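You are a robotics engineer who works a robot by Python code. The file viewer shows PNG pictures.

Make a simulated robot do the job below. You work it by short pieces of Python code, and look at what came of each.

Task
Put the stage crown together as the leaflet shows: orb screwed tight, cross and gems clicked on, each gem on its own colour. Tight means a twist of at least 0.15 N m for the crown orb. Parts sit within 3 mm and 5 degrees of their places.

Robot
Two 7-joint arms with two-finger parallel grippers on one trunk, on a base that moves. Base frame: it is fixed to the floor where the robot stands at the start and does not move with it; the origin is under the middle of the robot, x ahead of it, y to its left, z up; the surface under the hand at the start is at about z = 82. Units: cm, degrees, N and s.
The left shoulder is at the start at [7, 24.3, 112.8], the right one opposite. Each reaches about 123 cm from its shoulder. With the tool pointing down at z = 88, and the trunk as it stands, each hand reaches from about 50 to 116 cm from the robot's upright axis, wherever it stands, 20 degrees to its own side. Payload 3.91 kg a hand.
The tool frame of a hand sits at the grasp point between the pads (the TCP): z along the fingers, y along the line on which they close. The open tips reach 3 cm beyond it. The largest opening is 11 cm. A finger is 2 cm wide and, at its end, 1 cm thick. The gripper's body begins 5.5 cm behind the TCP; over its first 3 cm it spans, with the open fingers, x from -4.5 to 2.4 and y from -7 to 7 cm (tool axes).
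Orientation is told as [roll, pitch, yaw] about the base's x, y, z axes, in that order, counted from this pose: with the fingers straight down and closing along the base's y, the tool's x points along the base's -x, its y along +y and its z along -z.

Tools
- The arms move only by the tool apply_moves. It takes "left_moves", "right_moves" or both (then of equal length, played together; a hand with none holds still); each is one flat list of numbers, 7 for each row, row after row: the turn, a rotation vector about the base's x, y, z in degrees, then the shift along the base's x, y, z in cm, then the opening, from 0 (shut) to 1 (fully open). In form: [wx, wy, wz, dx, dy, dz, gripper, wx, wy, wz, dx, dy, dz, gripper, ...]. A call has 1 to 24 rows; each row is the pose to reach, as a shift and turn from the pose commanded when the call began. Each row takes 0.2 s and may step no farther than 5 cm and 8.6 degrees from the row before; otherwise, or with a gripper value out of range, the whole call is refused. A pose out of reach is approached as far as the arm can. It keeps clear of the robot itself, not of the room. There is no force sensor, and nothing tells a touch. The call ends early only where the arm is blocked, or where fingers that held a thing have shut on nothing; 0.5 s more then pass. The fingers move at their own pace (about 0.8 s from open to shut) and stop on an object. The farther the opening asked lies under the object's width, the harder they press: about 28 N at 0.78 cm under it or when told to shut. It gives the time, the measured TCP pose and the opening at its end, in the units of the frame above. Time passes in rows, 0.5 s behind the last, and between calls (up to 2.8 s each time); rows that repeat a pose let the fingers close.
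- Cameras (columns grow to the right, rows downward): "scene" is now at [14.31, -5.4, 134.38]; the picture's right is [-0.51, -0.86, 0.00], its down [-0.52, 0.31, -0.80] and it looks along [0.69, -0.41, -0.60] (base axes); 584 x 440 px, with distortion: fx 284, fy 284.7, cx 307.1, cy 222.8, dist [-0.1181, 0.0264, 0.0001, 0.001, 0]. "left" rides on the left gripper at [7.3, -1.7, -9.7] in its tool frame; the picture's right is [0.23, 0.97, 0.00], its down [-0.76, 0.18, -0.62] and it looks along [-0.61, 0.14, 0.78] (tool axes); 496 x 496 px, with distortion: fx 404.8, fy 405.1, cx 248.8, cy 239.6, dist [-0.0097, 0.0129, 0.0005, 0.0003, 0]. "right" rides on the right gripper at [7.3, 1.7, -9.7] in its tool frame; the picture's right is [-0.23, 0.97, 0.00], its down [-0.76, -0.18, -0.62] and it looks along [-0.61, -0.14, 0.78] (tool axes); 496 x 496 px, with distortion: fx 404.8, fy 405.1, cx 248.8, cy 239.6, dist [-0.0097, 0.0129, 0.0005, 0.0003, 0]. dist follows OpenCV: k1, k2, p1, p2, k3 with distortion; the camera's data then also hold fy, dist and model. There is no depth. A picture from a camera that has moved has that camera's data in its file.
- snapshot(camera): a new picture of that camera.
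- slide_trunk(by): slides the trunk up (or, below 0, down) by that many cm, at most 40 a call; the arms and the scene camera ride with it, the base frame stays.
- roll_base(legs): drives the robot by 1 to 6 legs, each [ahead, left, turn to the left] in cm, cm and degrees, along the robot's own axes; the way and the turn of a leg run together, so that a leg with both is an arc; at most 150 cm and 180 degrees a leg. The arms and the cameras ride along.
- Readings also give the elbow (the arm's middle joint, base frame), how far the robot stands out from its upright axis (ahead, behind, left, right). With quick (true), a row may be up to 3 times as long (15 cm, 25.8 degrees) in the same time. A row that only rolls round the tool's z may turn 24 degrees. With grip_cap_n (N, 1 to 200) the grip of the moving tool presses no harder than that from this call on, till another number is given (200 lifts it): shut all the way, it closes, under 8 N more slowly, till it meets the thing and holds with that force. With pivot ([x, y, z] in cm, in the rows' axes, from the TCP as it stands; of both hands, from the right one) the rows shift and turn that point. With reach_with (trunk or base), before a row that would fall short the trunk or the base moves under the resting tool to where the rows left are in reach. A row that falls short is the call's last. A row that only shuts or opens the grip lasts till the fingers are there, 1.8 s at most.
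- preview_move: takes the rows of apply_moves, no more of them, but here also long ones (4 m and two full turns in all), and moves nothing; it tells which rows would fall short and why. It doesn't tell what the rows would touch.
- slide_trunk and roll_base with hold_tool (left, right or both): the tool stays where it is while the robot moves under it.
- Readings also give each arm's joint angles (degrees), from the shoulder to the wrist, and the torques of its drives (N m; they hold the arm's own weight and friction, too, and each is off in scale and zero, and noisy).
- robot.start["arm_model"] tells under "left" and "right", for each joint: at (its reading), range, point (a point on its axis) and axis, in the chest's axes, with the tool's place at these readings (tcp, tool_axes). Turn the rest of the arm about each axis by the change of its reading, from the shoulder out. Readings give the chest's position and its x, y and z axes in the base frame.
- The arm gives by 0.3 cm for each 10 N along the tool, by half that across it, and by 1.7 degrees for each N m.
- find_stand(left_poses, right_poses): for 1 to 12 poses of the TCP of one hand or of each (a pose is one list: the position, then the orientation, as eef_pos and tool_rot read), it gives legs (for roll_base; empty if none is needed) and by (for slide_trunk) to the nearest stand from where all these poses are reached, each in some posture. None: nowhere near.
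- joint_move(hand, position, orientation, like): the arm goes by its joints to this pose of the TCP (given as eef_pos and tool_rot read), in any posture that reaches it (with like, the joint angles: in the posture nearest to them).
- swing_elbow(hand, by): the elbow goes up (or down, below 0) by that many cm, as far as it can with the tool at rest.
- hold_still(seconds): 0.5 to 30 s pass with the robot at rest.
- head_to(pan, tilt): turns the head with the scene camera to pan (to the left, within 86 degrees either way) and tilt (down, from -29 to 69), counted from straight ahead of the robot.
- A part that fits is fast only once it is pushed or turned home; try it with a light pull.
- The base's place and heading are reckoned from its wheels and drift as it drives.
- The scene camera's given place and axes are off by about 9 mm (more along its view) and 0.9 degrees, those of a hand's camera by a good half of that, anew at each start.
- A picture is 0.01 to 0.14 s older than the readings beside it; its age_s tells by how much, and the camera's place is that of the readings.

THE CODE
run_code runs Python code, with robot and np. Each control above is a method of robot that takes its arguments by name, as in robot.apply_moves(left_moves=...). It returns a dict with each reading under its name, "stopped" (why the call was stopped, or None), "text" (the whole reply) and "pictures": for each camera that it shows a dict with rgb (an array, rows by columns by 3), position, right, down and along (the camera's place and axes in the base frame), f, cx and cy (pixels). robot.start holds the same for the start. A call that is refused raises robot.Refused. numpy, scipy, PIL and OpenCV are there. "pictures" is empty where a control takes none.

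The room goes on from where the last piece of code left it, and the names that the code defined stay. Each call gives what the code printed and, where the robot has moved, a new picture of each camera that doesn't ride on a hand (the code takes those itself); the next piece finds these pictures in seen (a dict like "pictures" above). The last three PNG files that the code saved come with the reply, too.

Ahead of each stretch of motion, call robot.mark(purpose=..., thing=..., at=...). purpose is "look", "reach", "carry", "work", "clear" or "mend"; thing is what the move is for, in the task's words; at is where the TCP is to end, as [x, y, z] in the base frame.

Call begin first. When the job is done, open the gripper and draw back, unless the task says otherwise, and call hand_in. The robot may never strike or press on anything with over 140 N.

Request:
begin()

```text
The code runs in /workdir/runs/start0.
clock: 0.0
left_eef_pos: [64.07, -1.39, 116.49]
left_tool_rot: [0.0, 0.0, 0.0]
left_finger_gap: 10.99
left_joint angles: [90.8, 24.9, -64.4, 109.9, -80.2, 113.9, -92.8]
left_joint torques: [41.47, 2.5, 13.74, -4.52, -0.55, 0.47, 0.31]
left_elbow: [57.29, 44.12, 115.28]
right_eef_pos: [46.71, -57.31, 112.79]
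right_tool_rot: [0.1, 0.1, 0.0]
right_finger_gap: 10.97
right_joint angles: [25.5, 122.1, -20.9, 125.4, 118.0, -79.9, 20.0]
right_joint torques: [7.03, 28.49, 12.72, -4.54, -0.36, -0.23, -0.28]
right_elbow: [-1.79, -70.98, 139.2]
trunk travel left (down, up): [-57.3, 36.7]
robot x, y, heading: [-0.02, 0.17, 0.0]
stands out: [69.5, 27.0, 52.5, 80.7]
chest position: [0.77, -0.42, 112.73]
chest axes: [[1.0, 0.0, -0.0069], [0.0, 1.0, 0.0033], [0.0069, -0.0033, 1.0]]
head pan, tilt: [-30.6, 36.6]
at 0 s; pictures: scene
```

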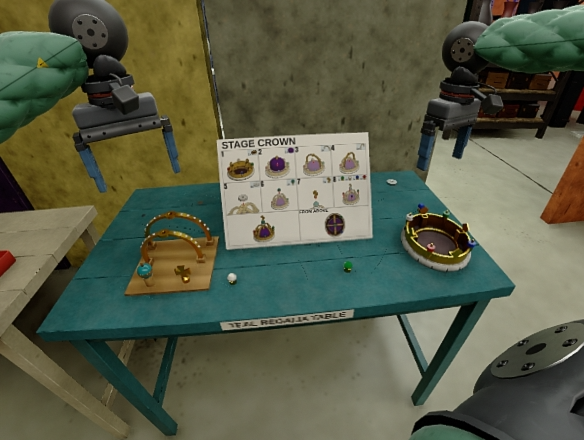

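```python
from PIL import Image
import cv2, json
print(robot.start.keys())
def save(p,name,scale=1,crop=None):
    a=p['rgb'] if isinstance(p,dict) else p
    im=Image.fromarray(np.asarray(a).astype(np.uint8))
    if crop: im=im.crop(crop)
    if scale!=1: im=im.resize((int(im.width*scale),int(im.height*scale)),Image.BICUBIC)
    im.save(name)
P={}
for c in ['scene','left','right']:
    r=robot.snapshot(camera=c)
    p=r['pictures'][c]
    P[c]=p
    print(c,{k:v for k,v in p.items() if k!='rgb'})
save(P['scene'],'s.png',4,(110,120,500,340))
save(P['left'],'l.png',2)
save(P['right'],'r.png',2)
print(robot.start['arm_model'])
print(r['text'])
```

```text
dict_keys(['stopped', 'text', 'clock', 'left_eef_pos', 'left_tool_rot', 'left_finger_gap', 'left_joint angles', 'left_joint torques', 'left_elbow', 'right_eef_pos', 'right_tool_rot', 'right_finger_gap', 'right_joint angles', 'right_joint torques', 'right_elbow', 'trunk travel left (down, up)', 'robot x, y, heading', 'stands out', 'chest position', 'chest axes', 'head pan, tilt', 'pictures', 'arm_model'])
scene {'position': array([ 14.31,  -5.4 , 134.38]), 'right': array([-5.090e-01, -8.608e-01,  7.000e-04]), 'down': array([-0.5183,  0.3059, -0.7986]), 'along': array([ 0.6872, -0.4068, -0.6019]), 'f': 284.0, 'cx': 307.1, 'cy': 222.8, 'fy': 284.7, 'dist': array([-1.181e-01,  2.640e-02,  1.000e-04,  1.000e-03,  0.000e+00]), 'model': 'radial', 'age_s': 0.114}
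left {'position': array([ 56.89,  -3.25, 126.1 ]), 'right': array([-2.278e-01,  9.737e-01,  4.000e-04]), 'down': array([0.7613, 0.1778, 0.6235]), 'along': array([ 0.6071,  0.1424, -0.7818]), 'f': 404.8, 'cx': 248.8, 'cy': 239.6, 'fy': 405.1, 'dist': array([-0.0097,  0.0129,  0.0005,  0.0003,  0.    ]), 'model': 'radial', 'age_s': 0.089}
right {'position': array([ 39.42, -55.82, 122.57]), 'right': array([2.286e-01, 9.736e-01, 5.000e-04]), 'down': array([ 0.7618, -0.1792,  0.6225]), 'along': array([ 0.6061, -0.142 , -0.7826]), 'f': 404.8, 'cx': 248.8, 'cy': 239.6, 'fy': 405.1, 'dist': array([-0.0097,  0.0129,  0.0005,  0.0003,  0.    ]), 'model': 'radial', 'age_s': 0.095}
{'left': {'at': [90.84, 24.93, -64.39, 109.91, -80.19, 113.86, -92.84], 'range': [[-66.0, 170.0], [-23.0, 147.0], [-147.0, 147.0], [2.0, 144.0], [-164.0, 164.0], [-115.0, 115.0], [-172.0, 172.0]], 'point': [[6.23, 15.96, 0.06], [6.23, 24.62, 0.03], [20.94, 31.46, 0.33], [56.63, 44.39, 2.66], [60.9, 30.27, 9.84], [62.25, -0.65, 23.77], [62.32, -0.69, 18.27]], 'axis': [[0.0, -1.0, 0.0033], [-0.0216, 0.0033, 0.9998], [-0.9067, -0.4215, -0.0182], [0.2015, -0.3949, -0.8963], [-0.0398, 0.9111, -0.4103], [0.9987, 0.0494, 0.0128], [-0.0131, 0.0058, 0.9999]], 'slides': [False, False, False, False, False, False, False], 'tcp': [62.5, -0.76, 4.77], 'tool_axes': [[-0.9999, 0.0002, -0.0131], [0.0003, 1.0, -0.0058], [0.0131, -0.0058, -0.9999]]}, 'right': {'at': [25.54, 122.07, -20.88, 125.35, 118.01, -79.88, 19.99], 'range': [[-66.0, 170.0], [-23.0, 147.0], [-147.0, 147.0], [2.0, 144.0], [-164.0, 164.0], [-115.0, 115.0], [-172.0, 172.0]], 'point': [[6.23, -15.21, 0.17], [6.22, -23.88, 0.2], [2.46, -37.6, 7.99], [-2.72, -70.32, 26.68], [13.48, -67.93, 25.78], [44.96, -56.54, 20.16], [45.03, -56.57, 14.66]], 'axis': [[0.0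, -1.0, 0.0033], [-0.8993, -0.0014, -0.4372], [-0.2322, -0.8458, 0.4804], [-0.0256, 0.499, 0.8662], [0.9274, 0.3353, -0.1658], [0.3415, -0.9398, 0.0092], [0.0126, -0.0052, -0.9999]], 'slides': [False, False, False, False, False, False, False], 'tcp': [45.2, -56.64, 1.16], 'tool_axes': [[-0.9999, 0.0004, -0.0126], [0.0005, 1.0, -0.0052], [0.0126, -0.0052, -0.9999]]}}
taken
at 0 s; pictures: s.png, l.png, r.png
```

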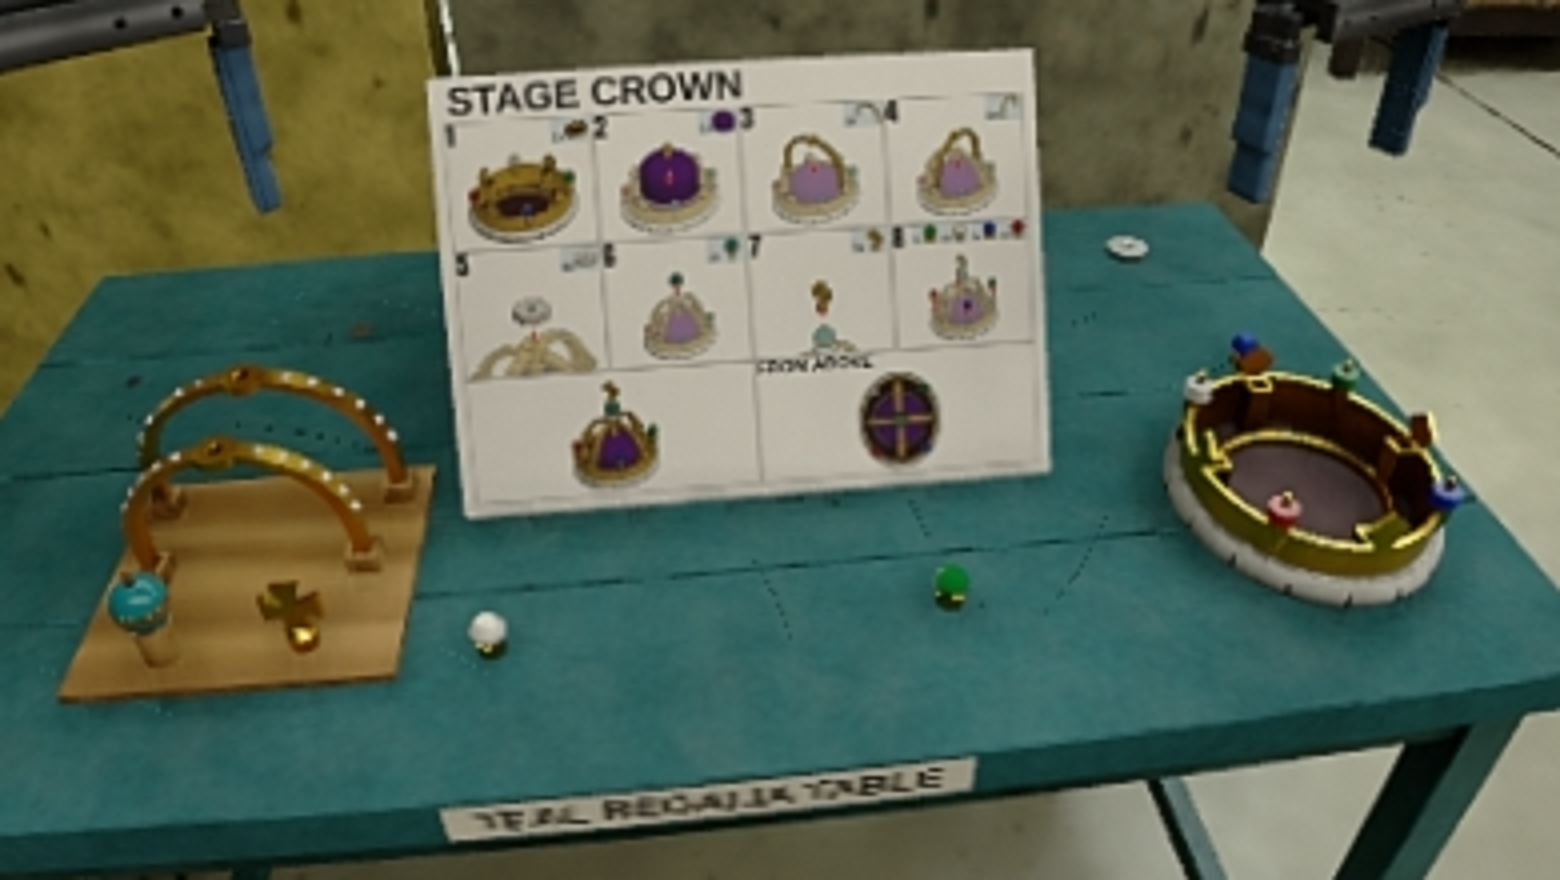

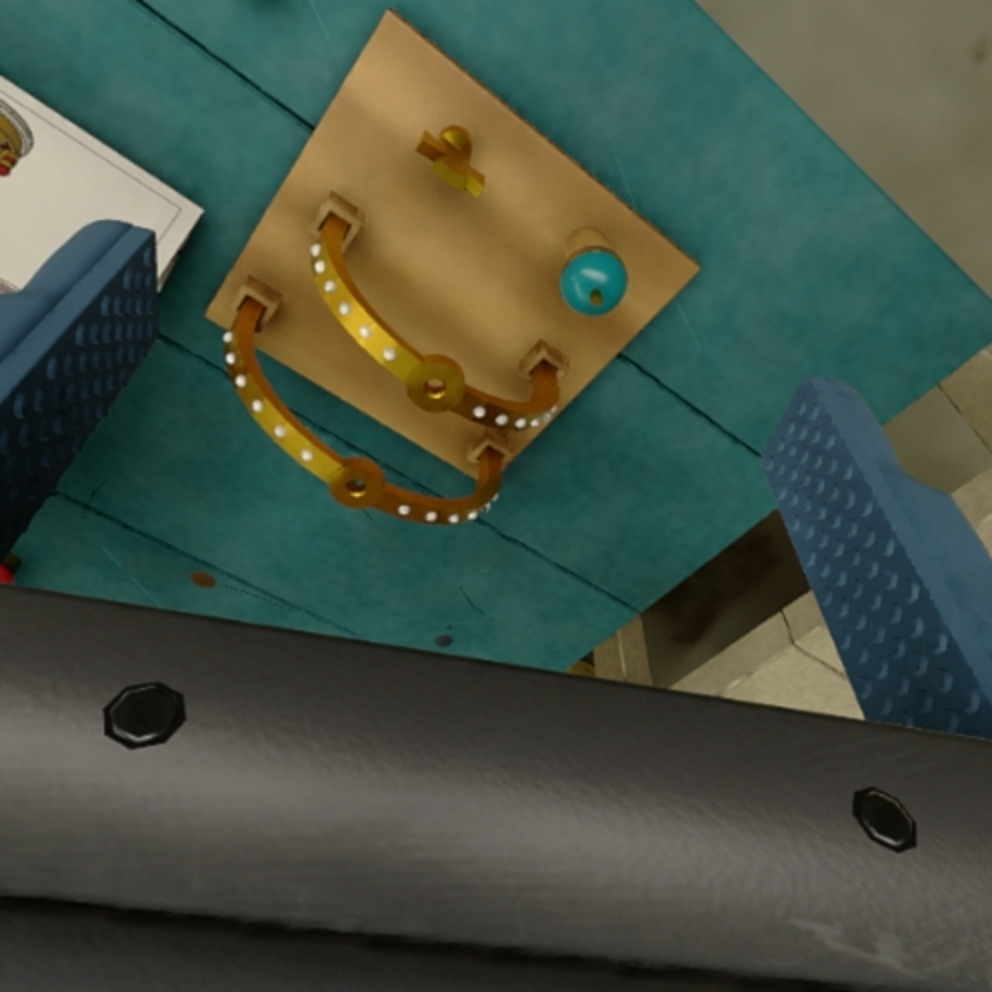

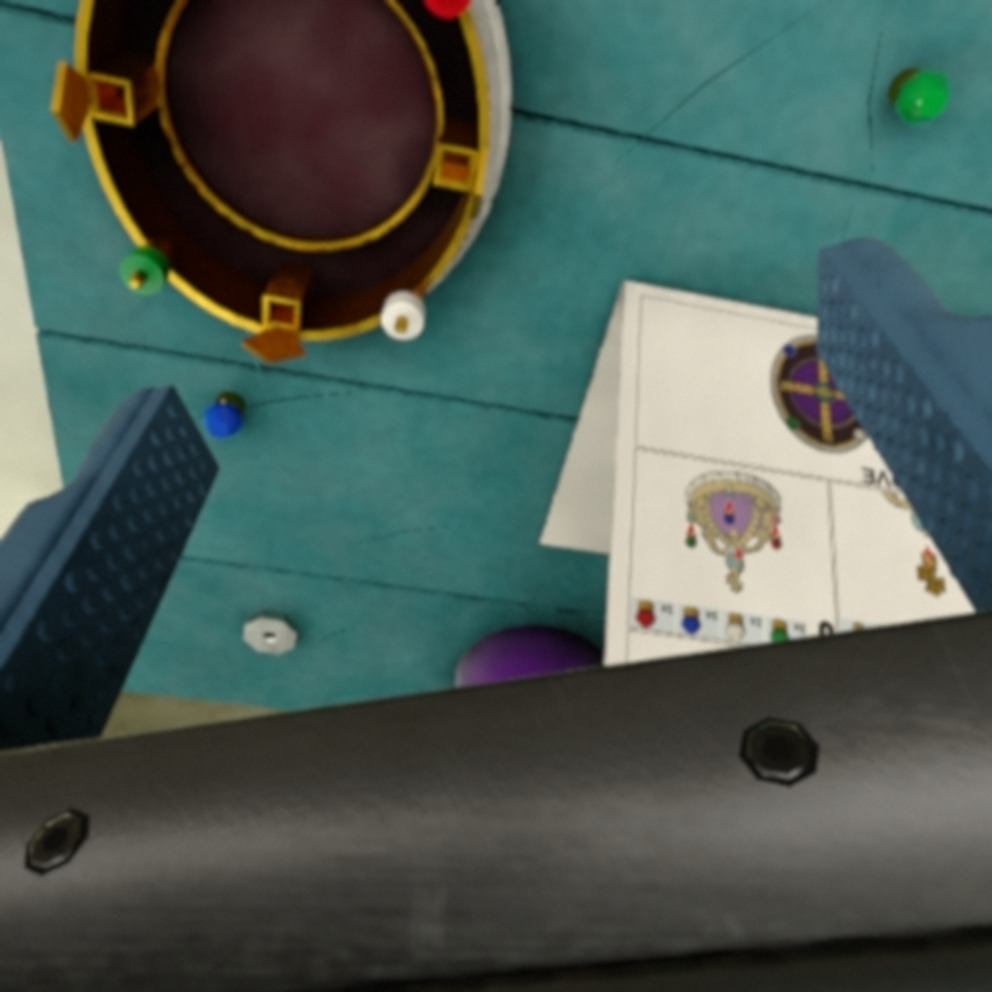

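```python
from scipy.spatial.transform import Rotation as Rot
from scipy.optimize import least_squares
np.set_printoptions(precision=2,suppress=True,linewidth=150)
def Kof(p): return np.array([[p['f'],0,p['cx']],[0,p['fy'],p['cy']],[0,0,1.]])
def Rof(p):
    R=np.array([p['right'],p['down'],p['along']],float).T
    u,s,v=np.linalg.svd(R); return u@v
def ray(p,uv):
    n=cv2.undistortPointsIter(np.array([[uv]],float),Kof(p),np.array(p['dist'],float),None,None,(cv2.TERM_CRITERIA_COUNT,50,0))[0,0]
    d=Rof(p)@np.array([n[0],n[1],1.]); return np.array(p['position'],float),d/np.linalg.norm(d)
def onz(p,uv,z):
    o,d=ray(p,uv); return o+d*(z-o[2])/d[2]
def proj(p,X):
    X=np.atleast_2d(np.array(X,float)); Xc=(X-np.array(p['position']))@Rof(p)
    return cv2.projectPoints(Xc,np.zeros(3),np.zeros(3),Kof(p),np.array(p['dist'],float))[0][:,0]
def tri(obs):
    A=np.zeros((3,3));b=np.zeros(3);rs=[ray(p,uv) for p,uv in obs]
    for o,d in rs:
        M=np.eye(3)-np.outer(d,d);A+=M;b+=M@o
    X=np.linalg.solve(A,b)
    return X,[round(float(np.linalg.norm(np.cross(X-o,d))),2) for o,d in rs]
def sc(u,v): return (110+u/4-0.5,120+v/4-0.5)
def h2(u,v): return (u/2-0.5,v/2-0.5)
S0,L0,R0=P['scene'],P['left'],P['right']
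print('orb',tri([(S0,sc(139,600)),(L0,h2(594,283))]))
print('arch near',tri([(S0,sc(214,450)),(L0,h2(436,385))]))
print('arch far',tri([(S0,sc(242,377)),(L0,h2(357,484))]))
print('board c1',tri([(S0,sc(60,696)),(L0,h2(699,267))]))
print('board c2',tri([(S0,sc(396,674)),(L0,h2(389,11))]))
print('board c3',tri([(S0,sc(435,466)),(L0,h2(206,315))]))
print('leaf bl',tri([(S0,sc(467,517)),(L0,h2(203,211))]))
print('leaf br',tri([(S0,sc(1050,471)),(R0,h2(626,282))]))
print('green',tri([(S0,sc(952,581)),(R0,h2(922,96))]))
print('blue',tri([(S0,sc(1244,346)),(R0,h2(224,419))]))
print('washer',tri([(S0,sc(1127,246)),(R0,h2(270,635))]))
print('wpost',tri([(S0,sc(1199,384)),(R0,h2(403,318))]))
print('gpost',tri([(S0,sc(1346,373)),(R0,h2(143,271))]))
for n,uv in dict(fl=(38,331),fr=(515,285),br=(413,171),bl=(136,189),white=(232,281)).items(): print(n,onz(S0,uv,82))
save(S0,'s.png',8,(212,125,382,255))
im=Image.fromarray(R0['rgb']).crop((280,130,496,350)).rotate(180).resize((1080,1100),Image.BICUBIC); im.save('r.png')
save(S0,'s2.png',10,(390,190,490,280))
```

```text
orb (array([73.93,  5.63, 85.7 ]), [0.37, 0.37])
arch near (array([78.81, -1.5 , 91.08]), [0.14, 0.14])
arch far (array([86.02, -4.51, 91.22]), [0.05, 0.05])
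board c1 (array([73.47, 12.26, 81.04]), [0.5, 0.5])
board c2 (array([64.6 , -7.16, 81.2 ]), [0.25, 0.25])
board c3 (array([ 83.55, -15.51,  80.67]), [0.06, 0.06])
leaf bl (array([ 77.03, -15.84,  80.47]), [0.01, 0.01])
leaf br (array([ 58.97, -53.5 ,  81.94]), [0.23, 0.23])
green (array([ 52.39, -39.54,  83.64]), [0.16, 0.16])
blue (array([ 62.13, -77.93,  82.58]), [0.03, 0.03])
washer (array([ 82.2 , -84.05,  81.  ]), [0.19, 0.19])
wpost (array([ 55.98, -64.39,  87.37]), [0.01, 0.01])
gpost (array([ 51.08, -75.27,  87.39]), [0.19, 0.19])
fl [70.3  30.32 82.  ]
fr [ 25.46 -72.47  82.  ]
br [ 82.46 -96.76  82.  ]
bl [126.1   4.9  82. ]
white [ 63.19 -13.08  82.  ]
at 0 s; pictures: s.png, r.png, s2.png
```

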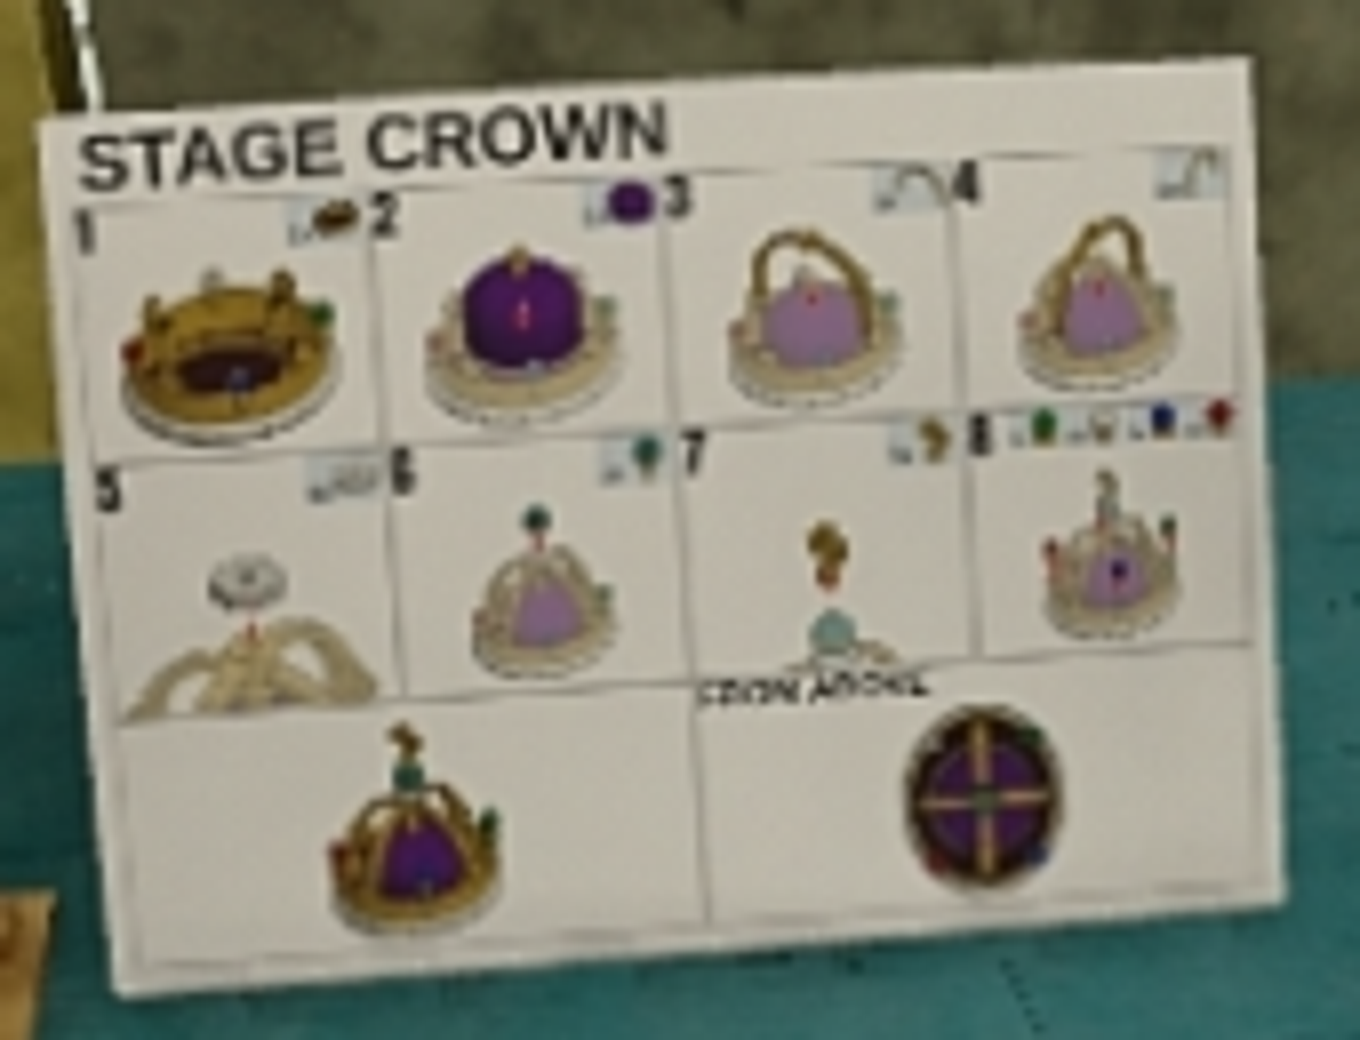

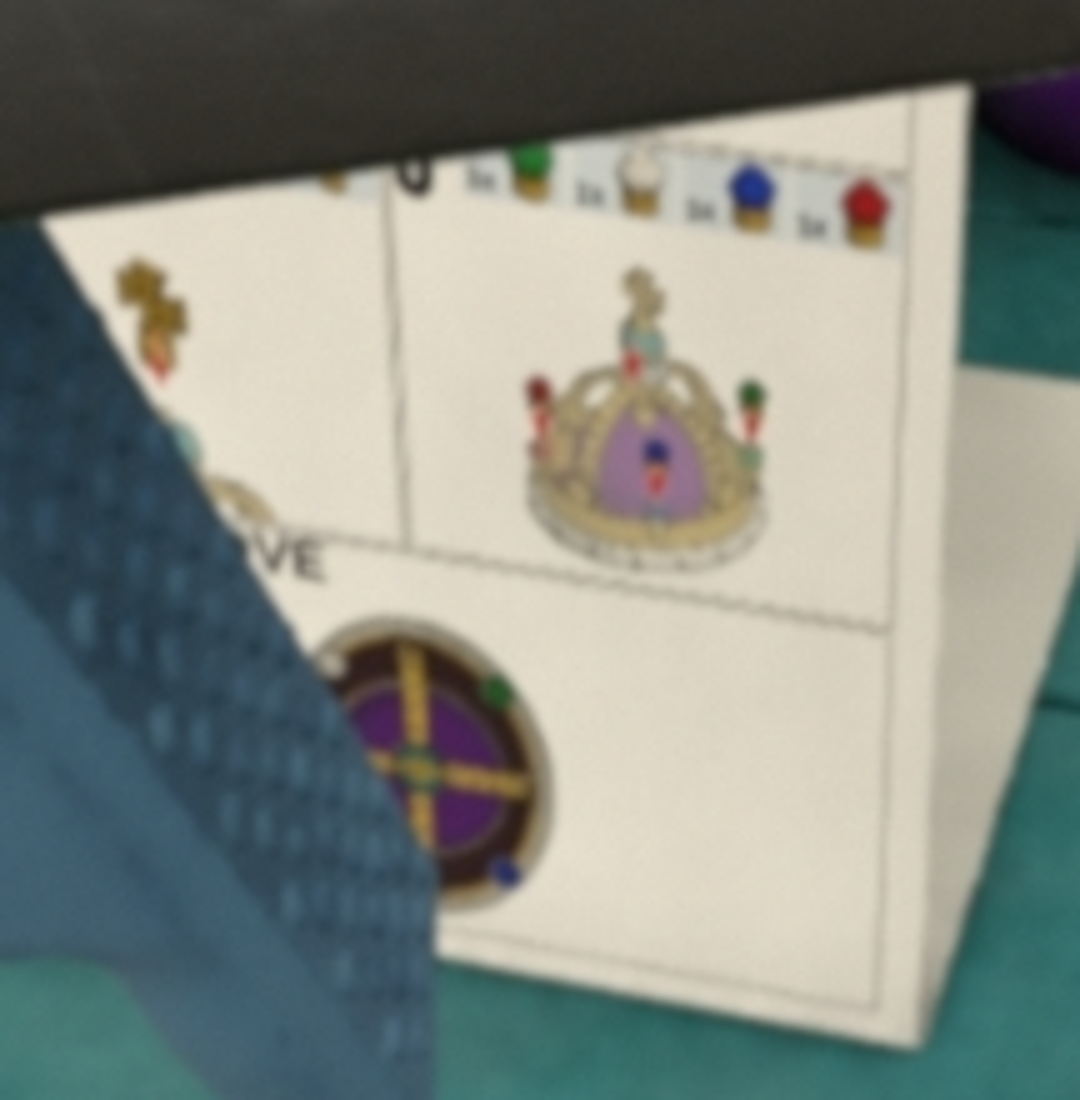

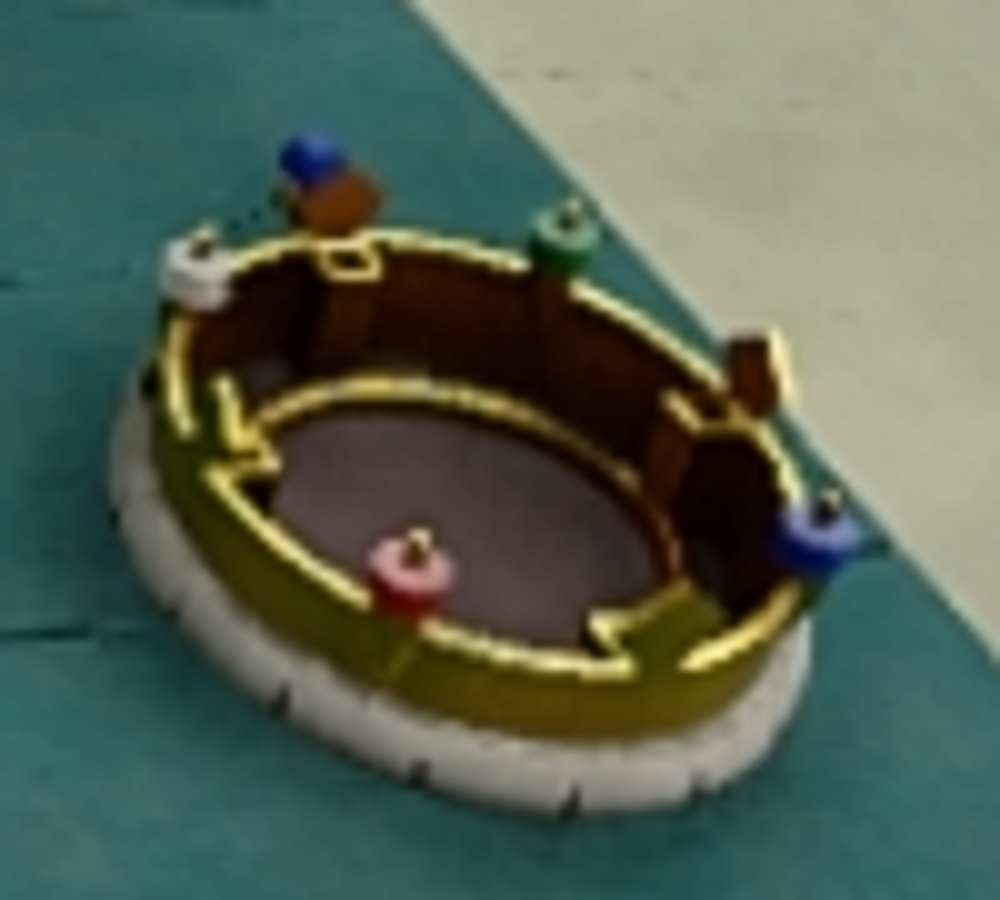

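```python
ZT=81.5
for n,(p,uv) in dict(br=(R0,h2(626,282)),back=(R0,h2(541,543)),bl=(L0,h2(203,211)),red=(L0,h2(8,566)),washer=(R0,h2(270,635)),blue=(R0,h2(230,404)),green=(R0,h2(910,90))).items():
    print(n,onz(p,uv,ZT))
print('cap near edge',onz(R0,h2(535,626),ZT+1),onz(R0,h2(456,682),ZT+2))
A=onz(L0,h2(203,211),ZT);B=onz(R0,h2(626,282),ZT);C=onz(R0,h2(541,543),ZT)
print(np.linalg.norm(A-B),np.linalg.norm(C-B),np.degrees(np.arctan2(*(C-B)[[1,0]])),np.degrees(np.arctan2(*(A-B)[[1,0]])))
n=(C-B)/np.linalg.norm(C-B); M=(B+C)/2
for uv in [(217,139.3),(367.7,131.8)]:
    o,d=ray(S0,uv); print('top',o+d*((M-o)@n)/(d@n))
AM=robot.start['arm_model']
def fk(side,q):
    m=AM[side]; R=np.eye(3); t=np.zeros(3); pts=[]
    for i in range(7):
        p=np.array(m['point'][i]); a=np.array(m['axis'][i]); a=a/np.linalg.norm(a)
        pts.append(R@p+t)
        Ri=Rot.from_rotvec(a*np.radians(q[i]-m['at'][i])).as_matrix()
        t=R@(p-Ri@p)+t; R=R@Ri
    return R@np.array(m['tcp'])+t, R@np.array(m['tool_axes']).T, np.array(pts)
for s in ['left','right']:
    print(s,fk(s,[0]*7))
save(L0,'l.png',5,(95,0,355,275))
save(S0,'s.png',10,(120,200,245,300))
save(R0,'r.png',4,(0,0,280,340))
help(robot.preview_move)
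```

```text
br [ 59.43 -53.39  81.5 ]
back [ 77.29 -61.68  81.5 ]
bl [ 76.58 -15.56  81.5 ]
red [108.35 -30.05  81.5 ]
washer [ 81.94 -83.75  81.5 ]
blue [ 61.79 -77.71  81.5 ]
green [ 52.87 -39.13  81.5 ]
cap near edge [ 84.45 -63.61  82.5 ] [ 88.22 -70.63  83.5 ]
41.53508189601922 19.690576634288252 -24.90181618943436 65.61826936250876
top [ 85.4  -20.84 108.83]
top [ 68.97 -56.22 109.3 ]
left (array([   7.06,   24.21, -122.96]), array([[-1.  ,  0.  ,  0.01],
       [ 0.  ,  1.  , -0.  ],
       [-0.01, -0.  , -1.  ]]), array([[   6.23,   15.96,    0.06],
       [   6.23,   24.62,    0.03],
       [   6.35,   24.57,  -16.19],
       [  10.31,   24.44,  -54.02],
       [   6.71,   24.38,  -70.02],
       [   6.94,   24.26, -103.96],
       [   6.97,   24.25, -109.46]]))
right (array([   7.07,  -24.27, -122.79]), array([[-1.  ,  0.  ,  0.01],
       [ 0.  ,  1.  , -0.  ],
       [-0.01, -0.  , -1.  ]]), array([[   6.23,  -15.21,    0.17],
       [   6.22,  -23.88,    0.2 ],
       [   6.34,  -23.93,  -16.01],
       [  10.31,  -24.05,  -53.84],
       [   6.7 ,  -24.11,  -69.84],
       [   6.94,  -24.21, -103.79],
       [   6.98,  -24.23, -109.29]]))
Help on function call in module __main__:

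call(**given)
at 0 s; pictures: l.png, s.png, r.png
```

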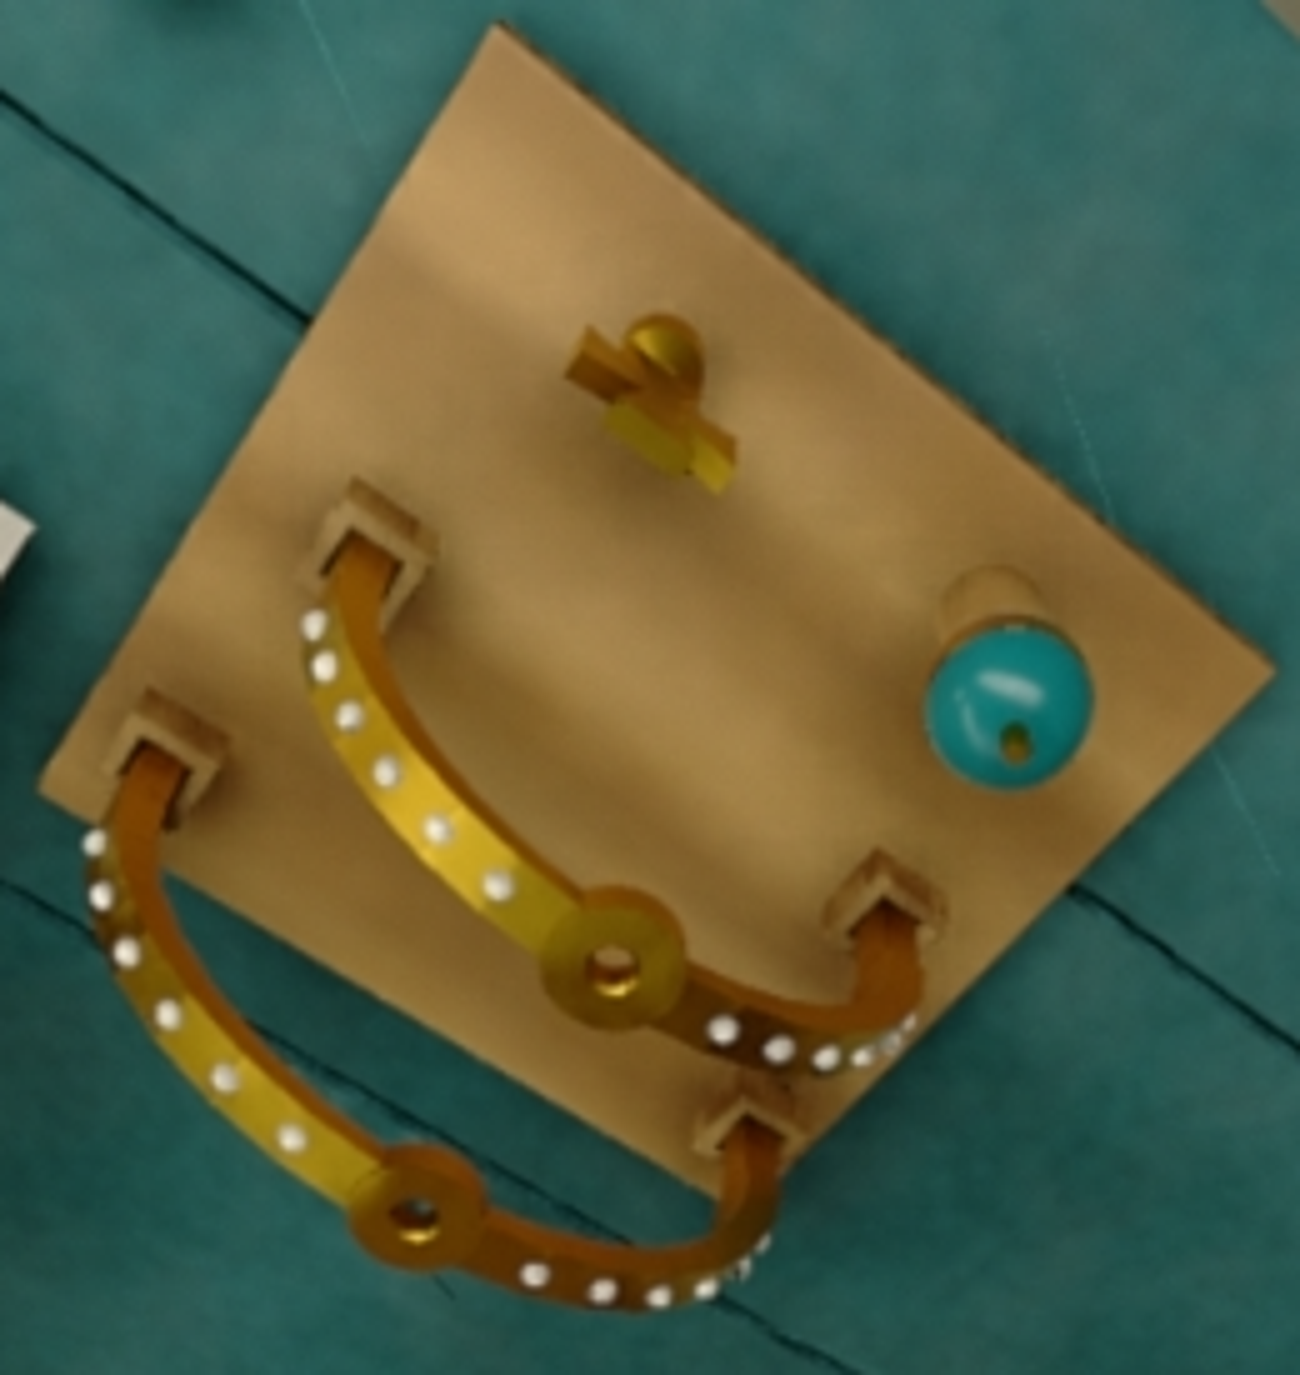

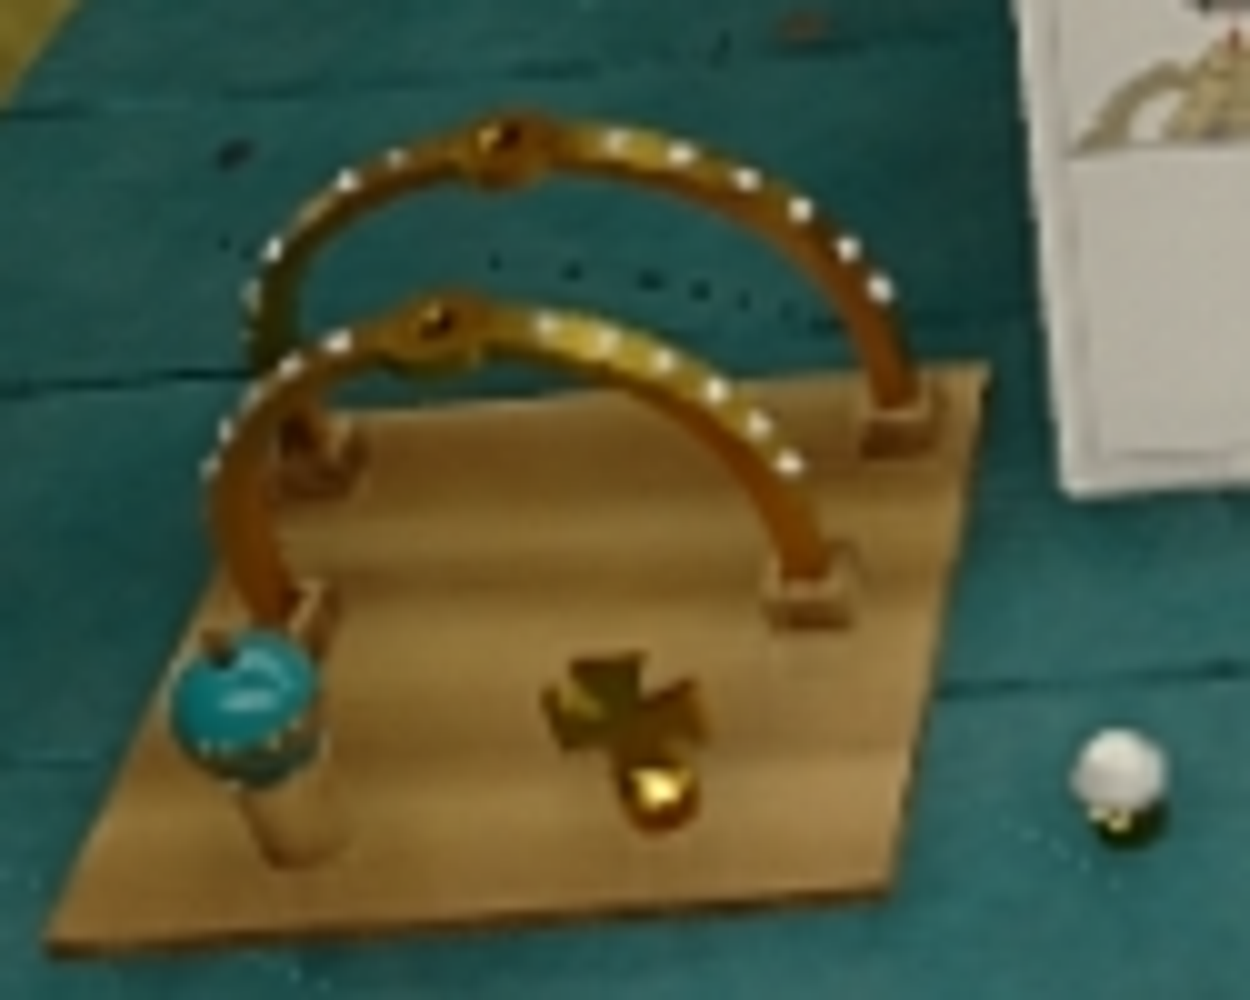

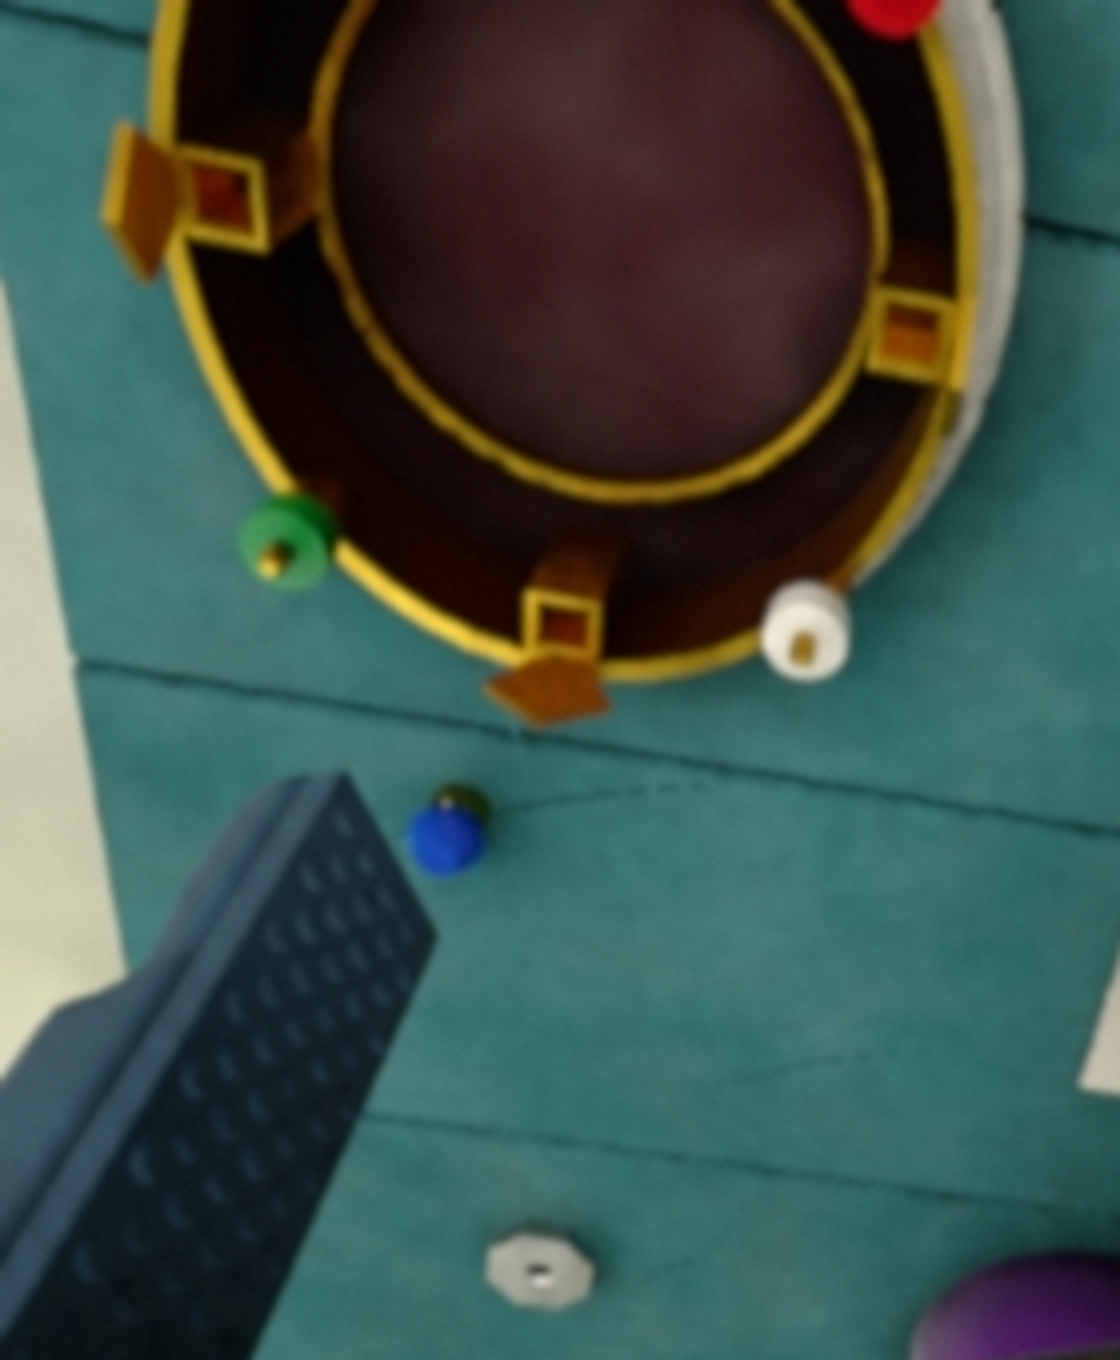

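```python
TH=np.radians(-24); U=np.array([np.cos(TH),np.sin(TH),0]); V=np.array([-np.sin(TH),np.cos(TH),0]); Z=np.array([0,0,1.])
def T(X): X=np.array(X,float); return np.stack([X@U,X@V,X[...,2]],-1)
def W(u,v,z): return U*u+V*v+Z*z
print('yellow wall base',T(onz(L0,h2(585,662),0)))
print('grey wall base',T(onz(R0,h2(130,693),0)),T(onz(R0,h2(150,694),ZT)),T(onz(R0,h2(275,707),ZT)))
print('wall edge',T(onz(S0,(425,183),0)))
print('orange',T(onz(S0,(541,215),0)),T(onz(S0,(548,223),0)),T(onz(S0,(583,222),0)))
robot.mark(purpose='look',thing='floor beside the table',at=robot.start['right_eef_pos'])
r=robot.head_to(pan=-80,tilt=36)
print(r['text'])
```

```text
yellow wall base [165.69 131.76   0.  ]
grey wall base [236.69 -92.93   0.  ] [118.18 -52.78  81.5 ] [118.03 -42.65  81.5 ]
wall edge [ 244.08 -143.38    0.  ]
orange [ 180.19 -226.67    0.  ] [ 168.71 -223.82    0.  ] [ 166.01 -260.12    0.  ]
clock: 1.6
left_eef_pos: [64.03, -1.4, 116.45]
left_tool_rot: [0.1, 0.1, 0.0]
left_finger_gap: 10.99
left_joint angles: [90.8, 24.9, -64.4, 109.9, -80.2, 113.9, -92.8]
left_joint torques: [41.15, 3.26, 14.01, -4.66, -0.49, 0.57, 0.21]
left_elbow: [57.29, 44.12, 115.28]
right_eef_pos: [46.68, -57.32, 112.8]
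right_tool_rot: [0.1, 0.1, 0.0]
right_finger_gap: 10.97
right_joint angles: [25.6, 122.1, -20.9, 125.3, 118.1, -79.9, 20.0]
right_joint torques: [8.07, 30.24, 13.62, -5.46, -0.4, -0.14, -0.43]
right_elbow: [-1.79, -70.98, 139.2]
trunk travel left (down, up): [-57.3, 36.7]
robot x, y, heading: [-0.02, 0.17, 0.0]
stands out: [69.5, 27.0, 52.4, 80.7]
chest position: [0.77, -0.42, 112.73]
chest axes: [[1.0, 0.0, -0.0068], [0.0, 1.0, 0.0033], [0.0068, -0.0033, 1.0]]
head pan, tilt: [-79.9, 35.9]
at 2 s; pictures: scene
```

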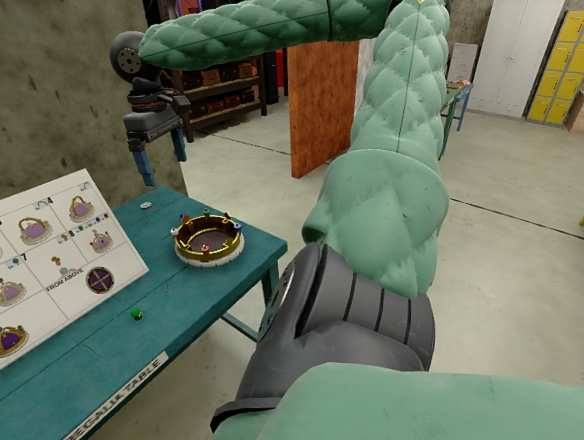

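```python
S1=seen['scene']
R_DOWN=np.diag([-1.,1,-1])
def Rtool(rpy): return Rot.from_euler('xyz',rpy,degrees=True).as_matrix()@R_DOWN
def rpy_of(R): return Rot.from_matrix(R@R_DOWN).as_euler('xyz',degrees=True)
def ik(side,pos,R,chest,Rc,q0,elb=None,w=0.02):
    pc=Rc.T@(np.array(pos)-chest); Rt=Rc.T@R
    lo,hi=np.array(AM[side]['range']).T
    def res(q):
        p,Rq,pts=fk(side,q)
        e=[p-pc,20*Rot.from_matrix(Rq@Rt.T).as_rotvec()]
        if elb is not None: e.append([w*((Rc@pts[3]+chest)[2]-elb)])
        e.append(0.0005*(q-q0))
        return np.concatenate(e)
    s=least_squares(res,np.clip(q0,lo+2.1,hi-2.1),bounds=(lo+2,hi-2))
    p,Rq,pts=fk(side,s.x)
    return s.x,np.linalg.norm(s.fun[:6]),pts@Rc.T+chest
LEAF=np.array([W(86+s*10*(1-t),v,81.5+27.7*t) for s in(-1,1) for t in np.linspace(0,1,15) for v in np.linspace(-25,17,22)])
def clear(pts,tcp):
    segs=[(pts[2],pts[3],8),(pts[3],pts[4],8),(pts[4],pts[5],6),(pts[5],tcp+(pts[5]-tcp)*0.3,7.5)]
    out=[]
    for a,b,r in segs:
        t=np.clip((LEAF-a)@(b-a)/((b-a)@(b-a)),0,1)
        out.append(np.linalg.norm(LEAF-a-t[:,None]*(b-a),axis=1).min()-r)
    return np.array(out)
Rc=Rot.from_euler('z',-24,degrees=True).as_matrix()
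for (bu,bv,bz) in [(15,-14,128)]:
  chest=W(bu+0.7,bv,bz); print('stand',bu,bv,bz)
  for side,name,p,yaws in [('left','arch',(73,31,93),[-90,0,90]),('left','crown',(70,-41,98),[-180,-90,0,90]),('left','red',(111,17,85),[0,-60]),('left','white',(63,14,85),[0,-60]),('left','gem',(70,-41,90),[-45]),
        ('right','cap',(109,-23,93),[-90,0,90]),('right','crown',(70,-41,93),[-90,0,90]),('right','washer',(109,-43,84.7),[0]),('right','green',(64,-14,85),[0])]:
    for y in yaws:
        q0=np.array([70,30,-80,80,-80,70,-70.]) if side=='left' else np.array([70,30,-80,80,100,-70,70.])
        q,e,pts=ik(side,W(*p),Rtool([0,0,y-24]),chest,Rc,q0,elb=bz)
        print(side,name,y,q.round(0),round(e,2),'elbow',T(pts[3]).round(0),'clr',clear(pts,W(*p)).round(0))
save(S1,'s.png',10,(160,190,260,280))
```

```text
stand 15 -14 128
left arch -90 [ 114.   65. -145.  131. -127.   66. -170.] 12.4 elbow [ 46.  59. 135.] clr [52. 39. 12.  8.]
left arch 0 [  96.   77. -116.  122. -100.   72. -134.] 0.0 elbow [ 37.  63. 128.] clr [55. 45. 13.  9.]
left arch 90 [  95.   77. -116.  122. -100.   72.  -44.] 0.0 elbow [ 37.  63. 128.] clr [55. 45. 13.  9.]
left crown -180 [  90.    1. -103.  102.  -92.   77.  101.] 0.0 elbow [ 76.   7. 128.] clr [13. 10. 11. 13.]
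left crown -90 [  90.    0. -103.  102.  -92.   77. -169.] 0.0 elbow [ 76.   7. 128.] clr [13. 10. 11. 13.]
left crown 0 [  90.    0. -103.  102.  -92.   77.  -79.] 0.0 elbow [ 76.   7. 128.] clr [13. 10. 11. 13.]
left crown 90 [  90.    0. -103.  102.  -92.   77.   11.] 0.0 elbow [ 76.   7. 128.] clr [13. 10. 11. 13.]
left red 0 [  92.   29. -127.   63.  -70.   60. -152.] 0.0 elbow [ 71.  34. 128.] clr [22. 10.  7. 10.]
left red -60 [ 102.   26. -145.   80.  -93.   39. -170.] 8.67 elbow [ 71.  33. 136.] clr [27. 12.  3.  6.]
left white 0 [  94.   61. -130.  134. -115.   63. -101.] 0.0 elbow [ 51.  56. 128.] clr [46. 33. 14.  8.]
left white -60 [  94.   61. -130.  134. -115.   63. -161.] 0.0 elbow [ 51.  56. 128.] clr [46. 33. 14.  8.]
left gem -45 [  91.   -2. -112.   99.  -92.   68. -123.] 0.0 elbow [ 76.   5. 128.] clr [13.  8.  8. 12.]
right cap -90 [  91.   22. -111.   69.   99.  -71.  136.] 0.0 elbow [ 74. -55. 128.] clr [29. 17. 11. 11.]
right cap 0 [  91.   22. -111.   69.   99.  -71.   46.] 0.0 elbow [ 74. -55. 128.] clr [29. 17. 11. 11.]
right cap 90 [  91.   22. -111.   69.   99.  -71.  -44.] 0.0 elbow [ 74. -55. 128.] clr [29. 17. 11. 11.]
right crown -90 [  92.   62. -114.  130.   76.  -72.  160.] 0.0 elbow [ 50. -84. 128.] clr [57. 47. 17. 12.]
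right crown 0 [  92.   62. -114.  130.   76.  -72.   70.] 0.0 elbow [ 50. -84. 128.] clr [57. 47. 17. 12.]
right crown 90 [  92.   62. -114.  130.   76.  -72.  -20.] 0.0 elbow [ 50. -84. 128.] clr [57. 47. 17. 12.]
right washer 0 [  92.   31. -125.   68.  106.  -60.   32.] 0.0 elbow [ 70. -63. 128.] clr [37. 27. 21. 16.]
right green 0 [  92.   24. -123.  126.   71.  -63.  106.] 0.0 elbow [ 73. -57. 128.] clr [32. 17. 12.  7.]
at 2 s; pictures: s.png
```

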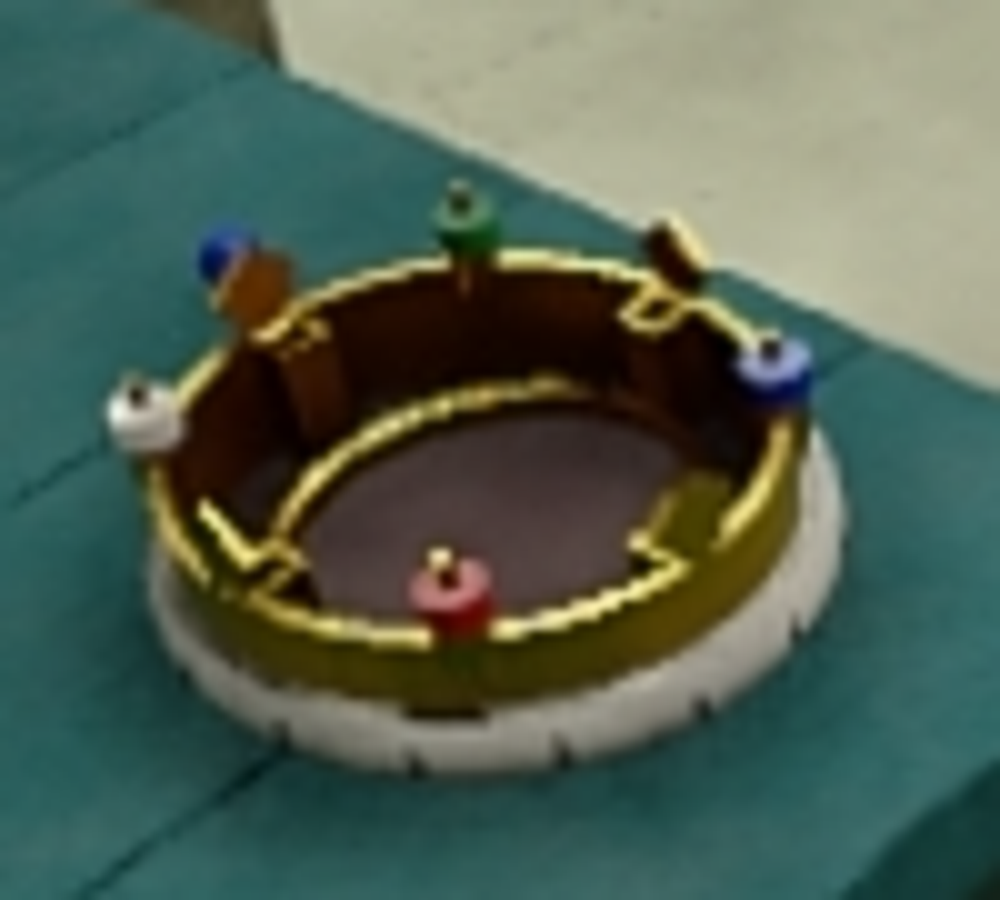

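```python
robot.mark(purpose='reach',thing='crown cap',at=[float(x) for x in W(61.7,-71.3,127.8)])
r=robot.slide_trunk(by=15); print(r['stopped'],r['left_eef_pos'],r['right_eef_pos'])
r=robot.roll_base(legs=[[11.9,-17.1,-24]]); print(r['stopped'])
r=robot.head_to(pan=-3,tilt=48); print(r['text'])
PICS=[]
def snap(c,tag=''):
    p=robot.snapshot(camera=c)['pictures'][c]; p['cam']=c; p['tag']=tag; p['st']={k:v for k,v in ST.items() if k not in('pictures','text')}; p['i']=len(PICS); PICS.append(p); return p
ST=r
a=snap('left','stand');b=snap('right','stand');c=snap('scene','stand')
save(a,'l.png',2);save(b,'r.png',2);save(c,'s.png',2.5)
```

```text
None [64.07, -1.49, 131.45] [46.87, -57.49, 127.6]
None
clock: 8.3
left_eef_pos: [65.75, -46.87, 131.71]
left_tool_rot: [0.1, 0.1, -24.5]
left_finger_gap: 10.99
left_joint angles: [90.9, 25.0, -64.5, 110.0, -80.1, 113.8, -92.8]
left_joint torques: [40.84, 1.96, 13.14, -4.41, -0.55, 0.7, 0.45]
left_elbow: [78.41, -2.5, 130.01]
right_eef_pos: [26.65, -90.53, 127.72]
right_tool_rot: [0.1, 0.1, -24.5]
right_finger_gap: 10.97
right_joint angles: [25.6, 122.1, -21.1, 125.4, 118.1, -79.8, 19.9]
right_joint torques: [7.01, 27.7, 14.34, -4.69, -0.29, -0.12, -0.28]
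right_elbow: [-22.95, -82.59, 154.15]
trunk travel left (down, up): [-72.3, 21.7]
robot x, y, heading: [8.09, -18.63, -24.5]
stands out: [69.6, 27.0, 52.5, 80.8]
chest position: [8.54, -19.65, 127.74]
chest axes: [[0.9102, -0.4142, -0.0069], [0.4142, 0.9102, 0.0033], [0.0049, -0.0059, 1.0]]
head pan, tilt: [-3.1, 48.0]
at 8 s; pictures: scene, l.png, r.png, s.png
```

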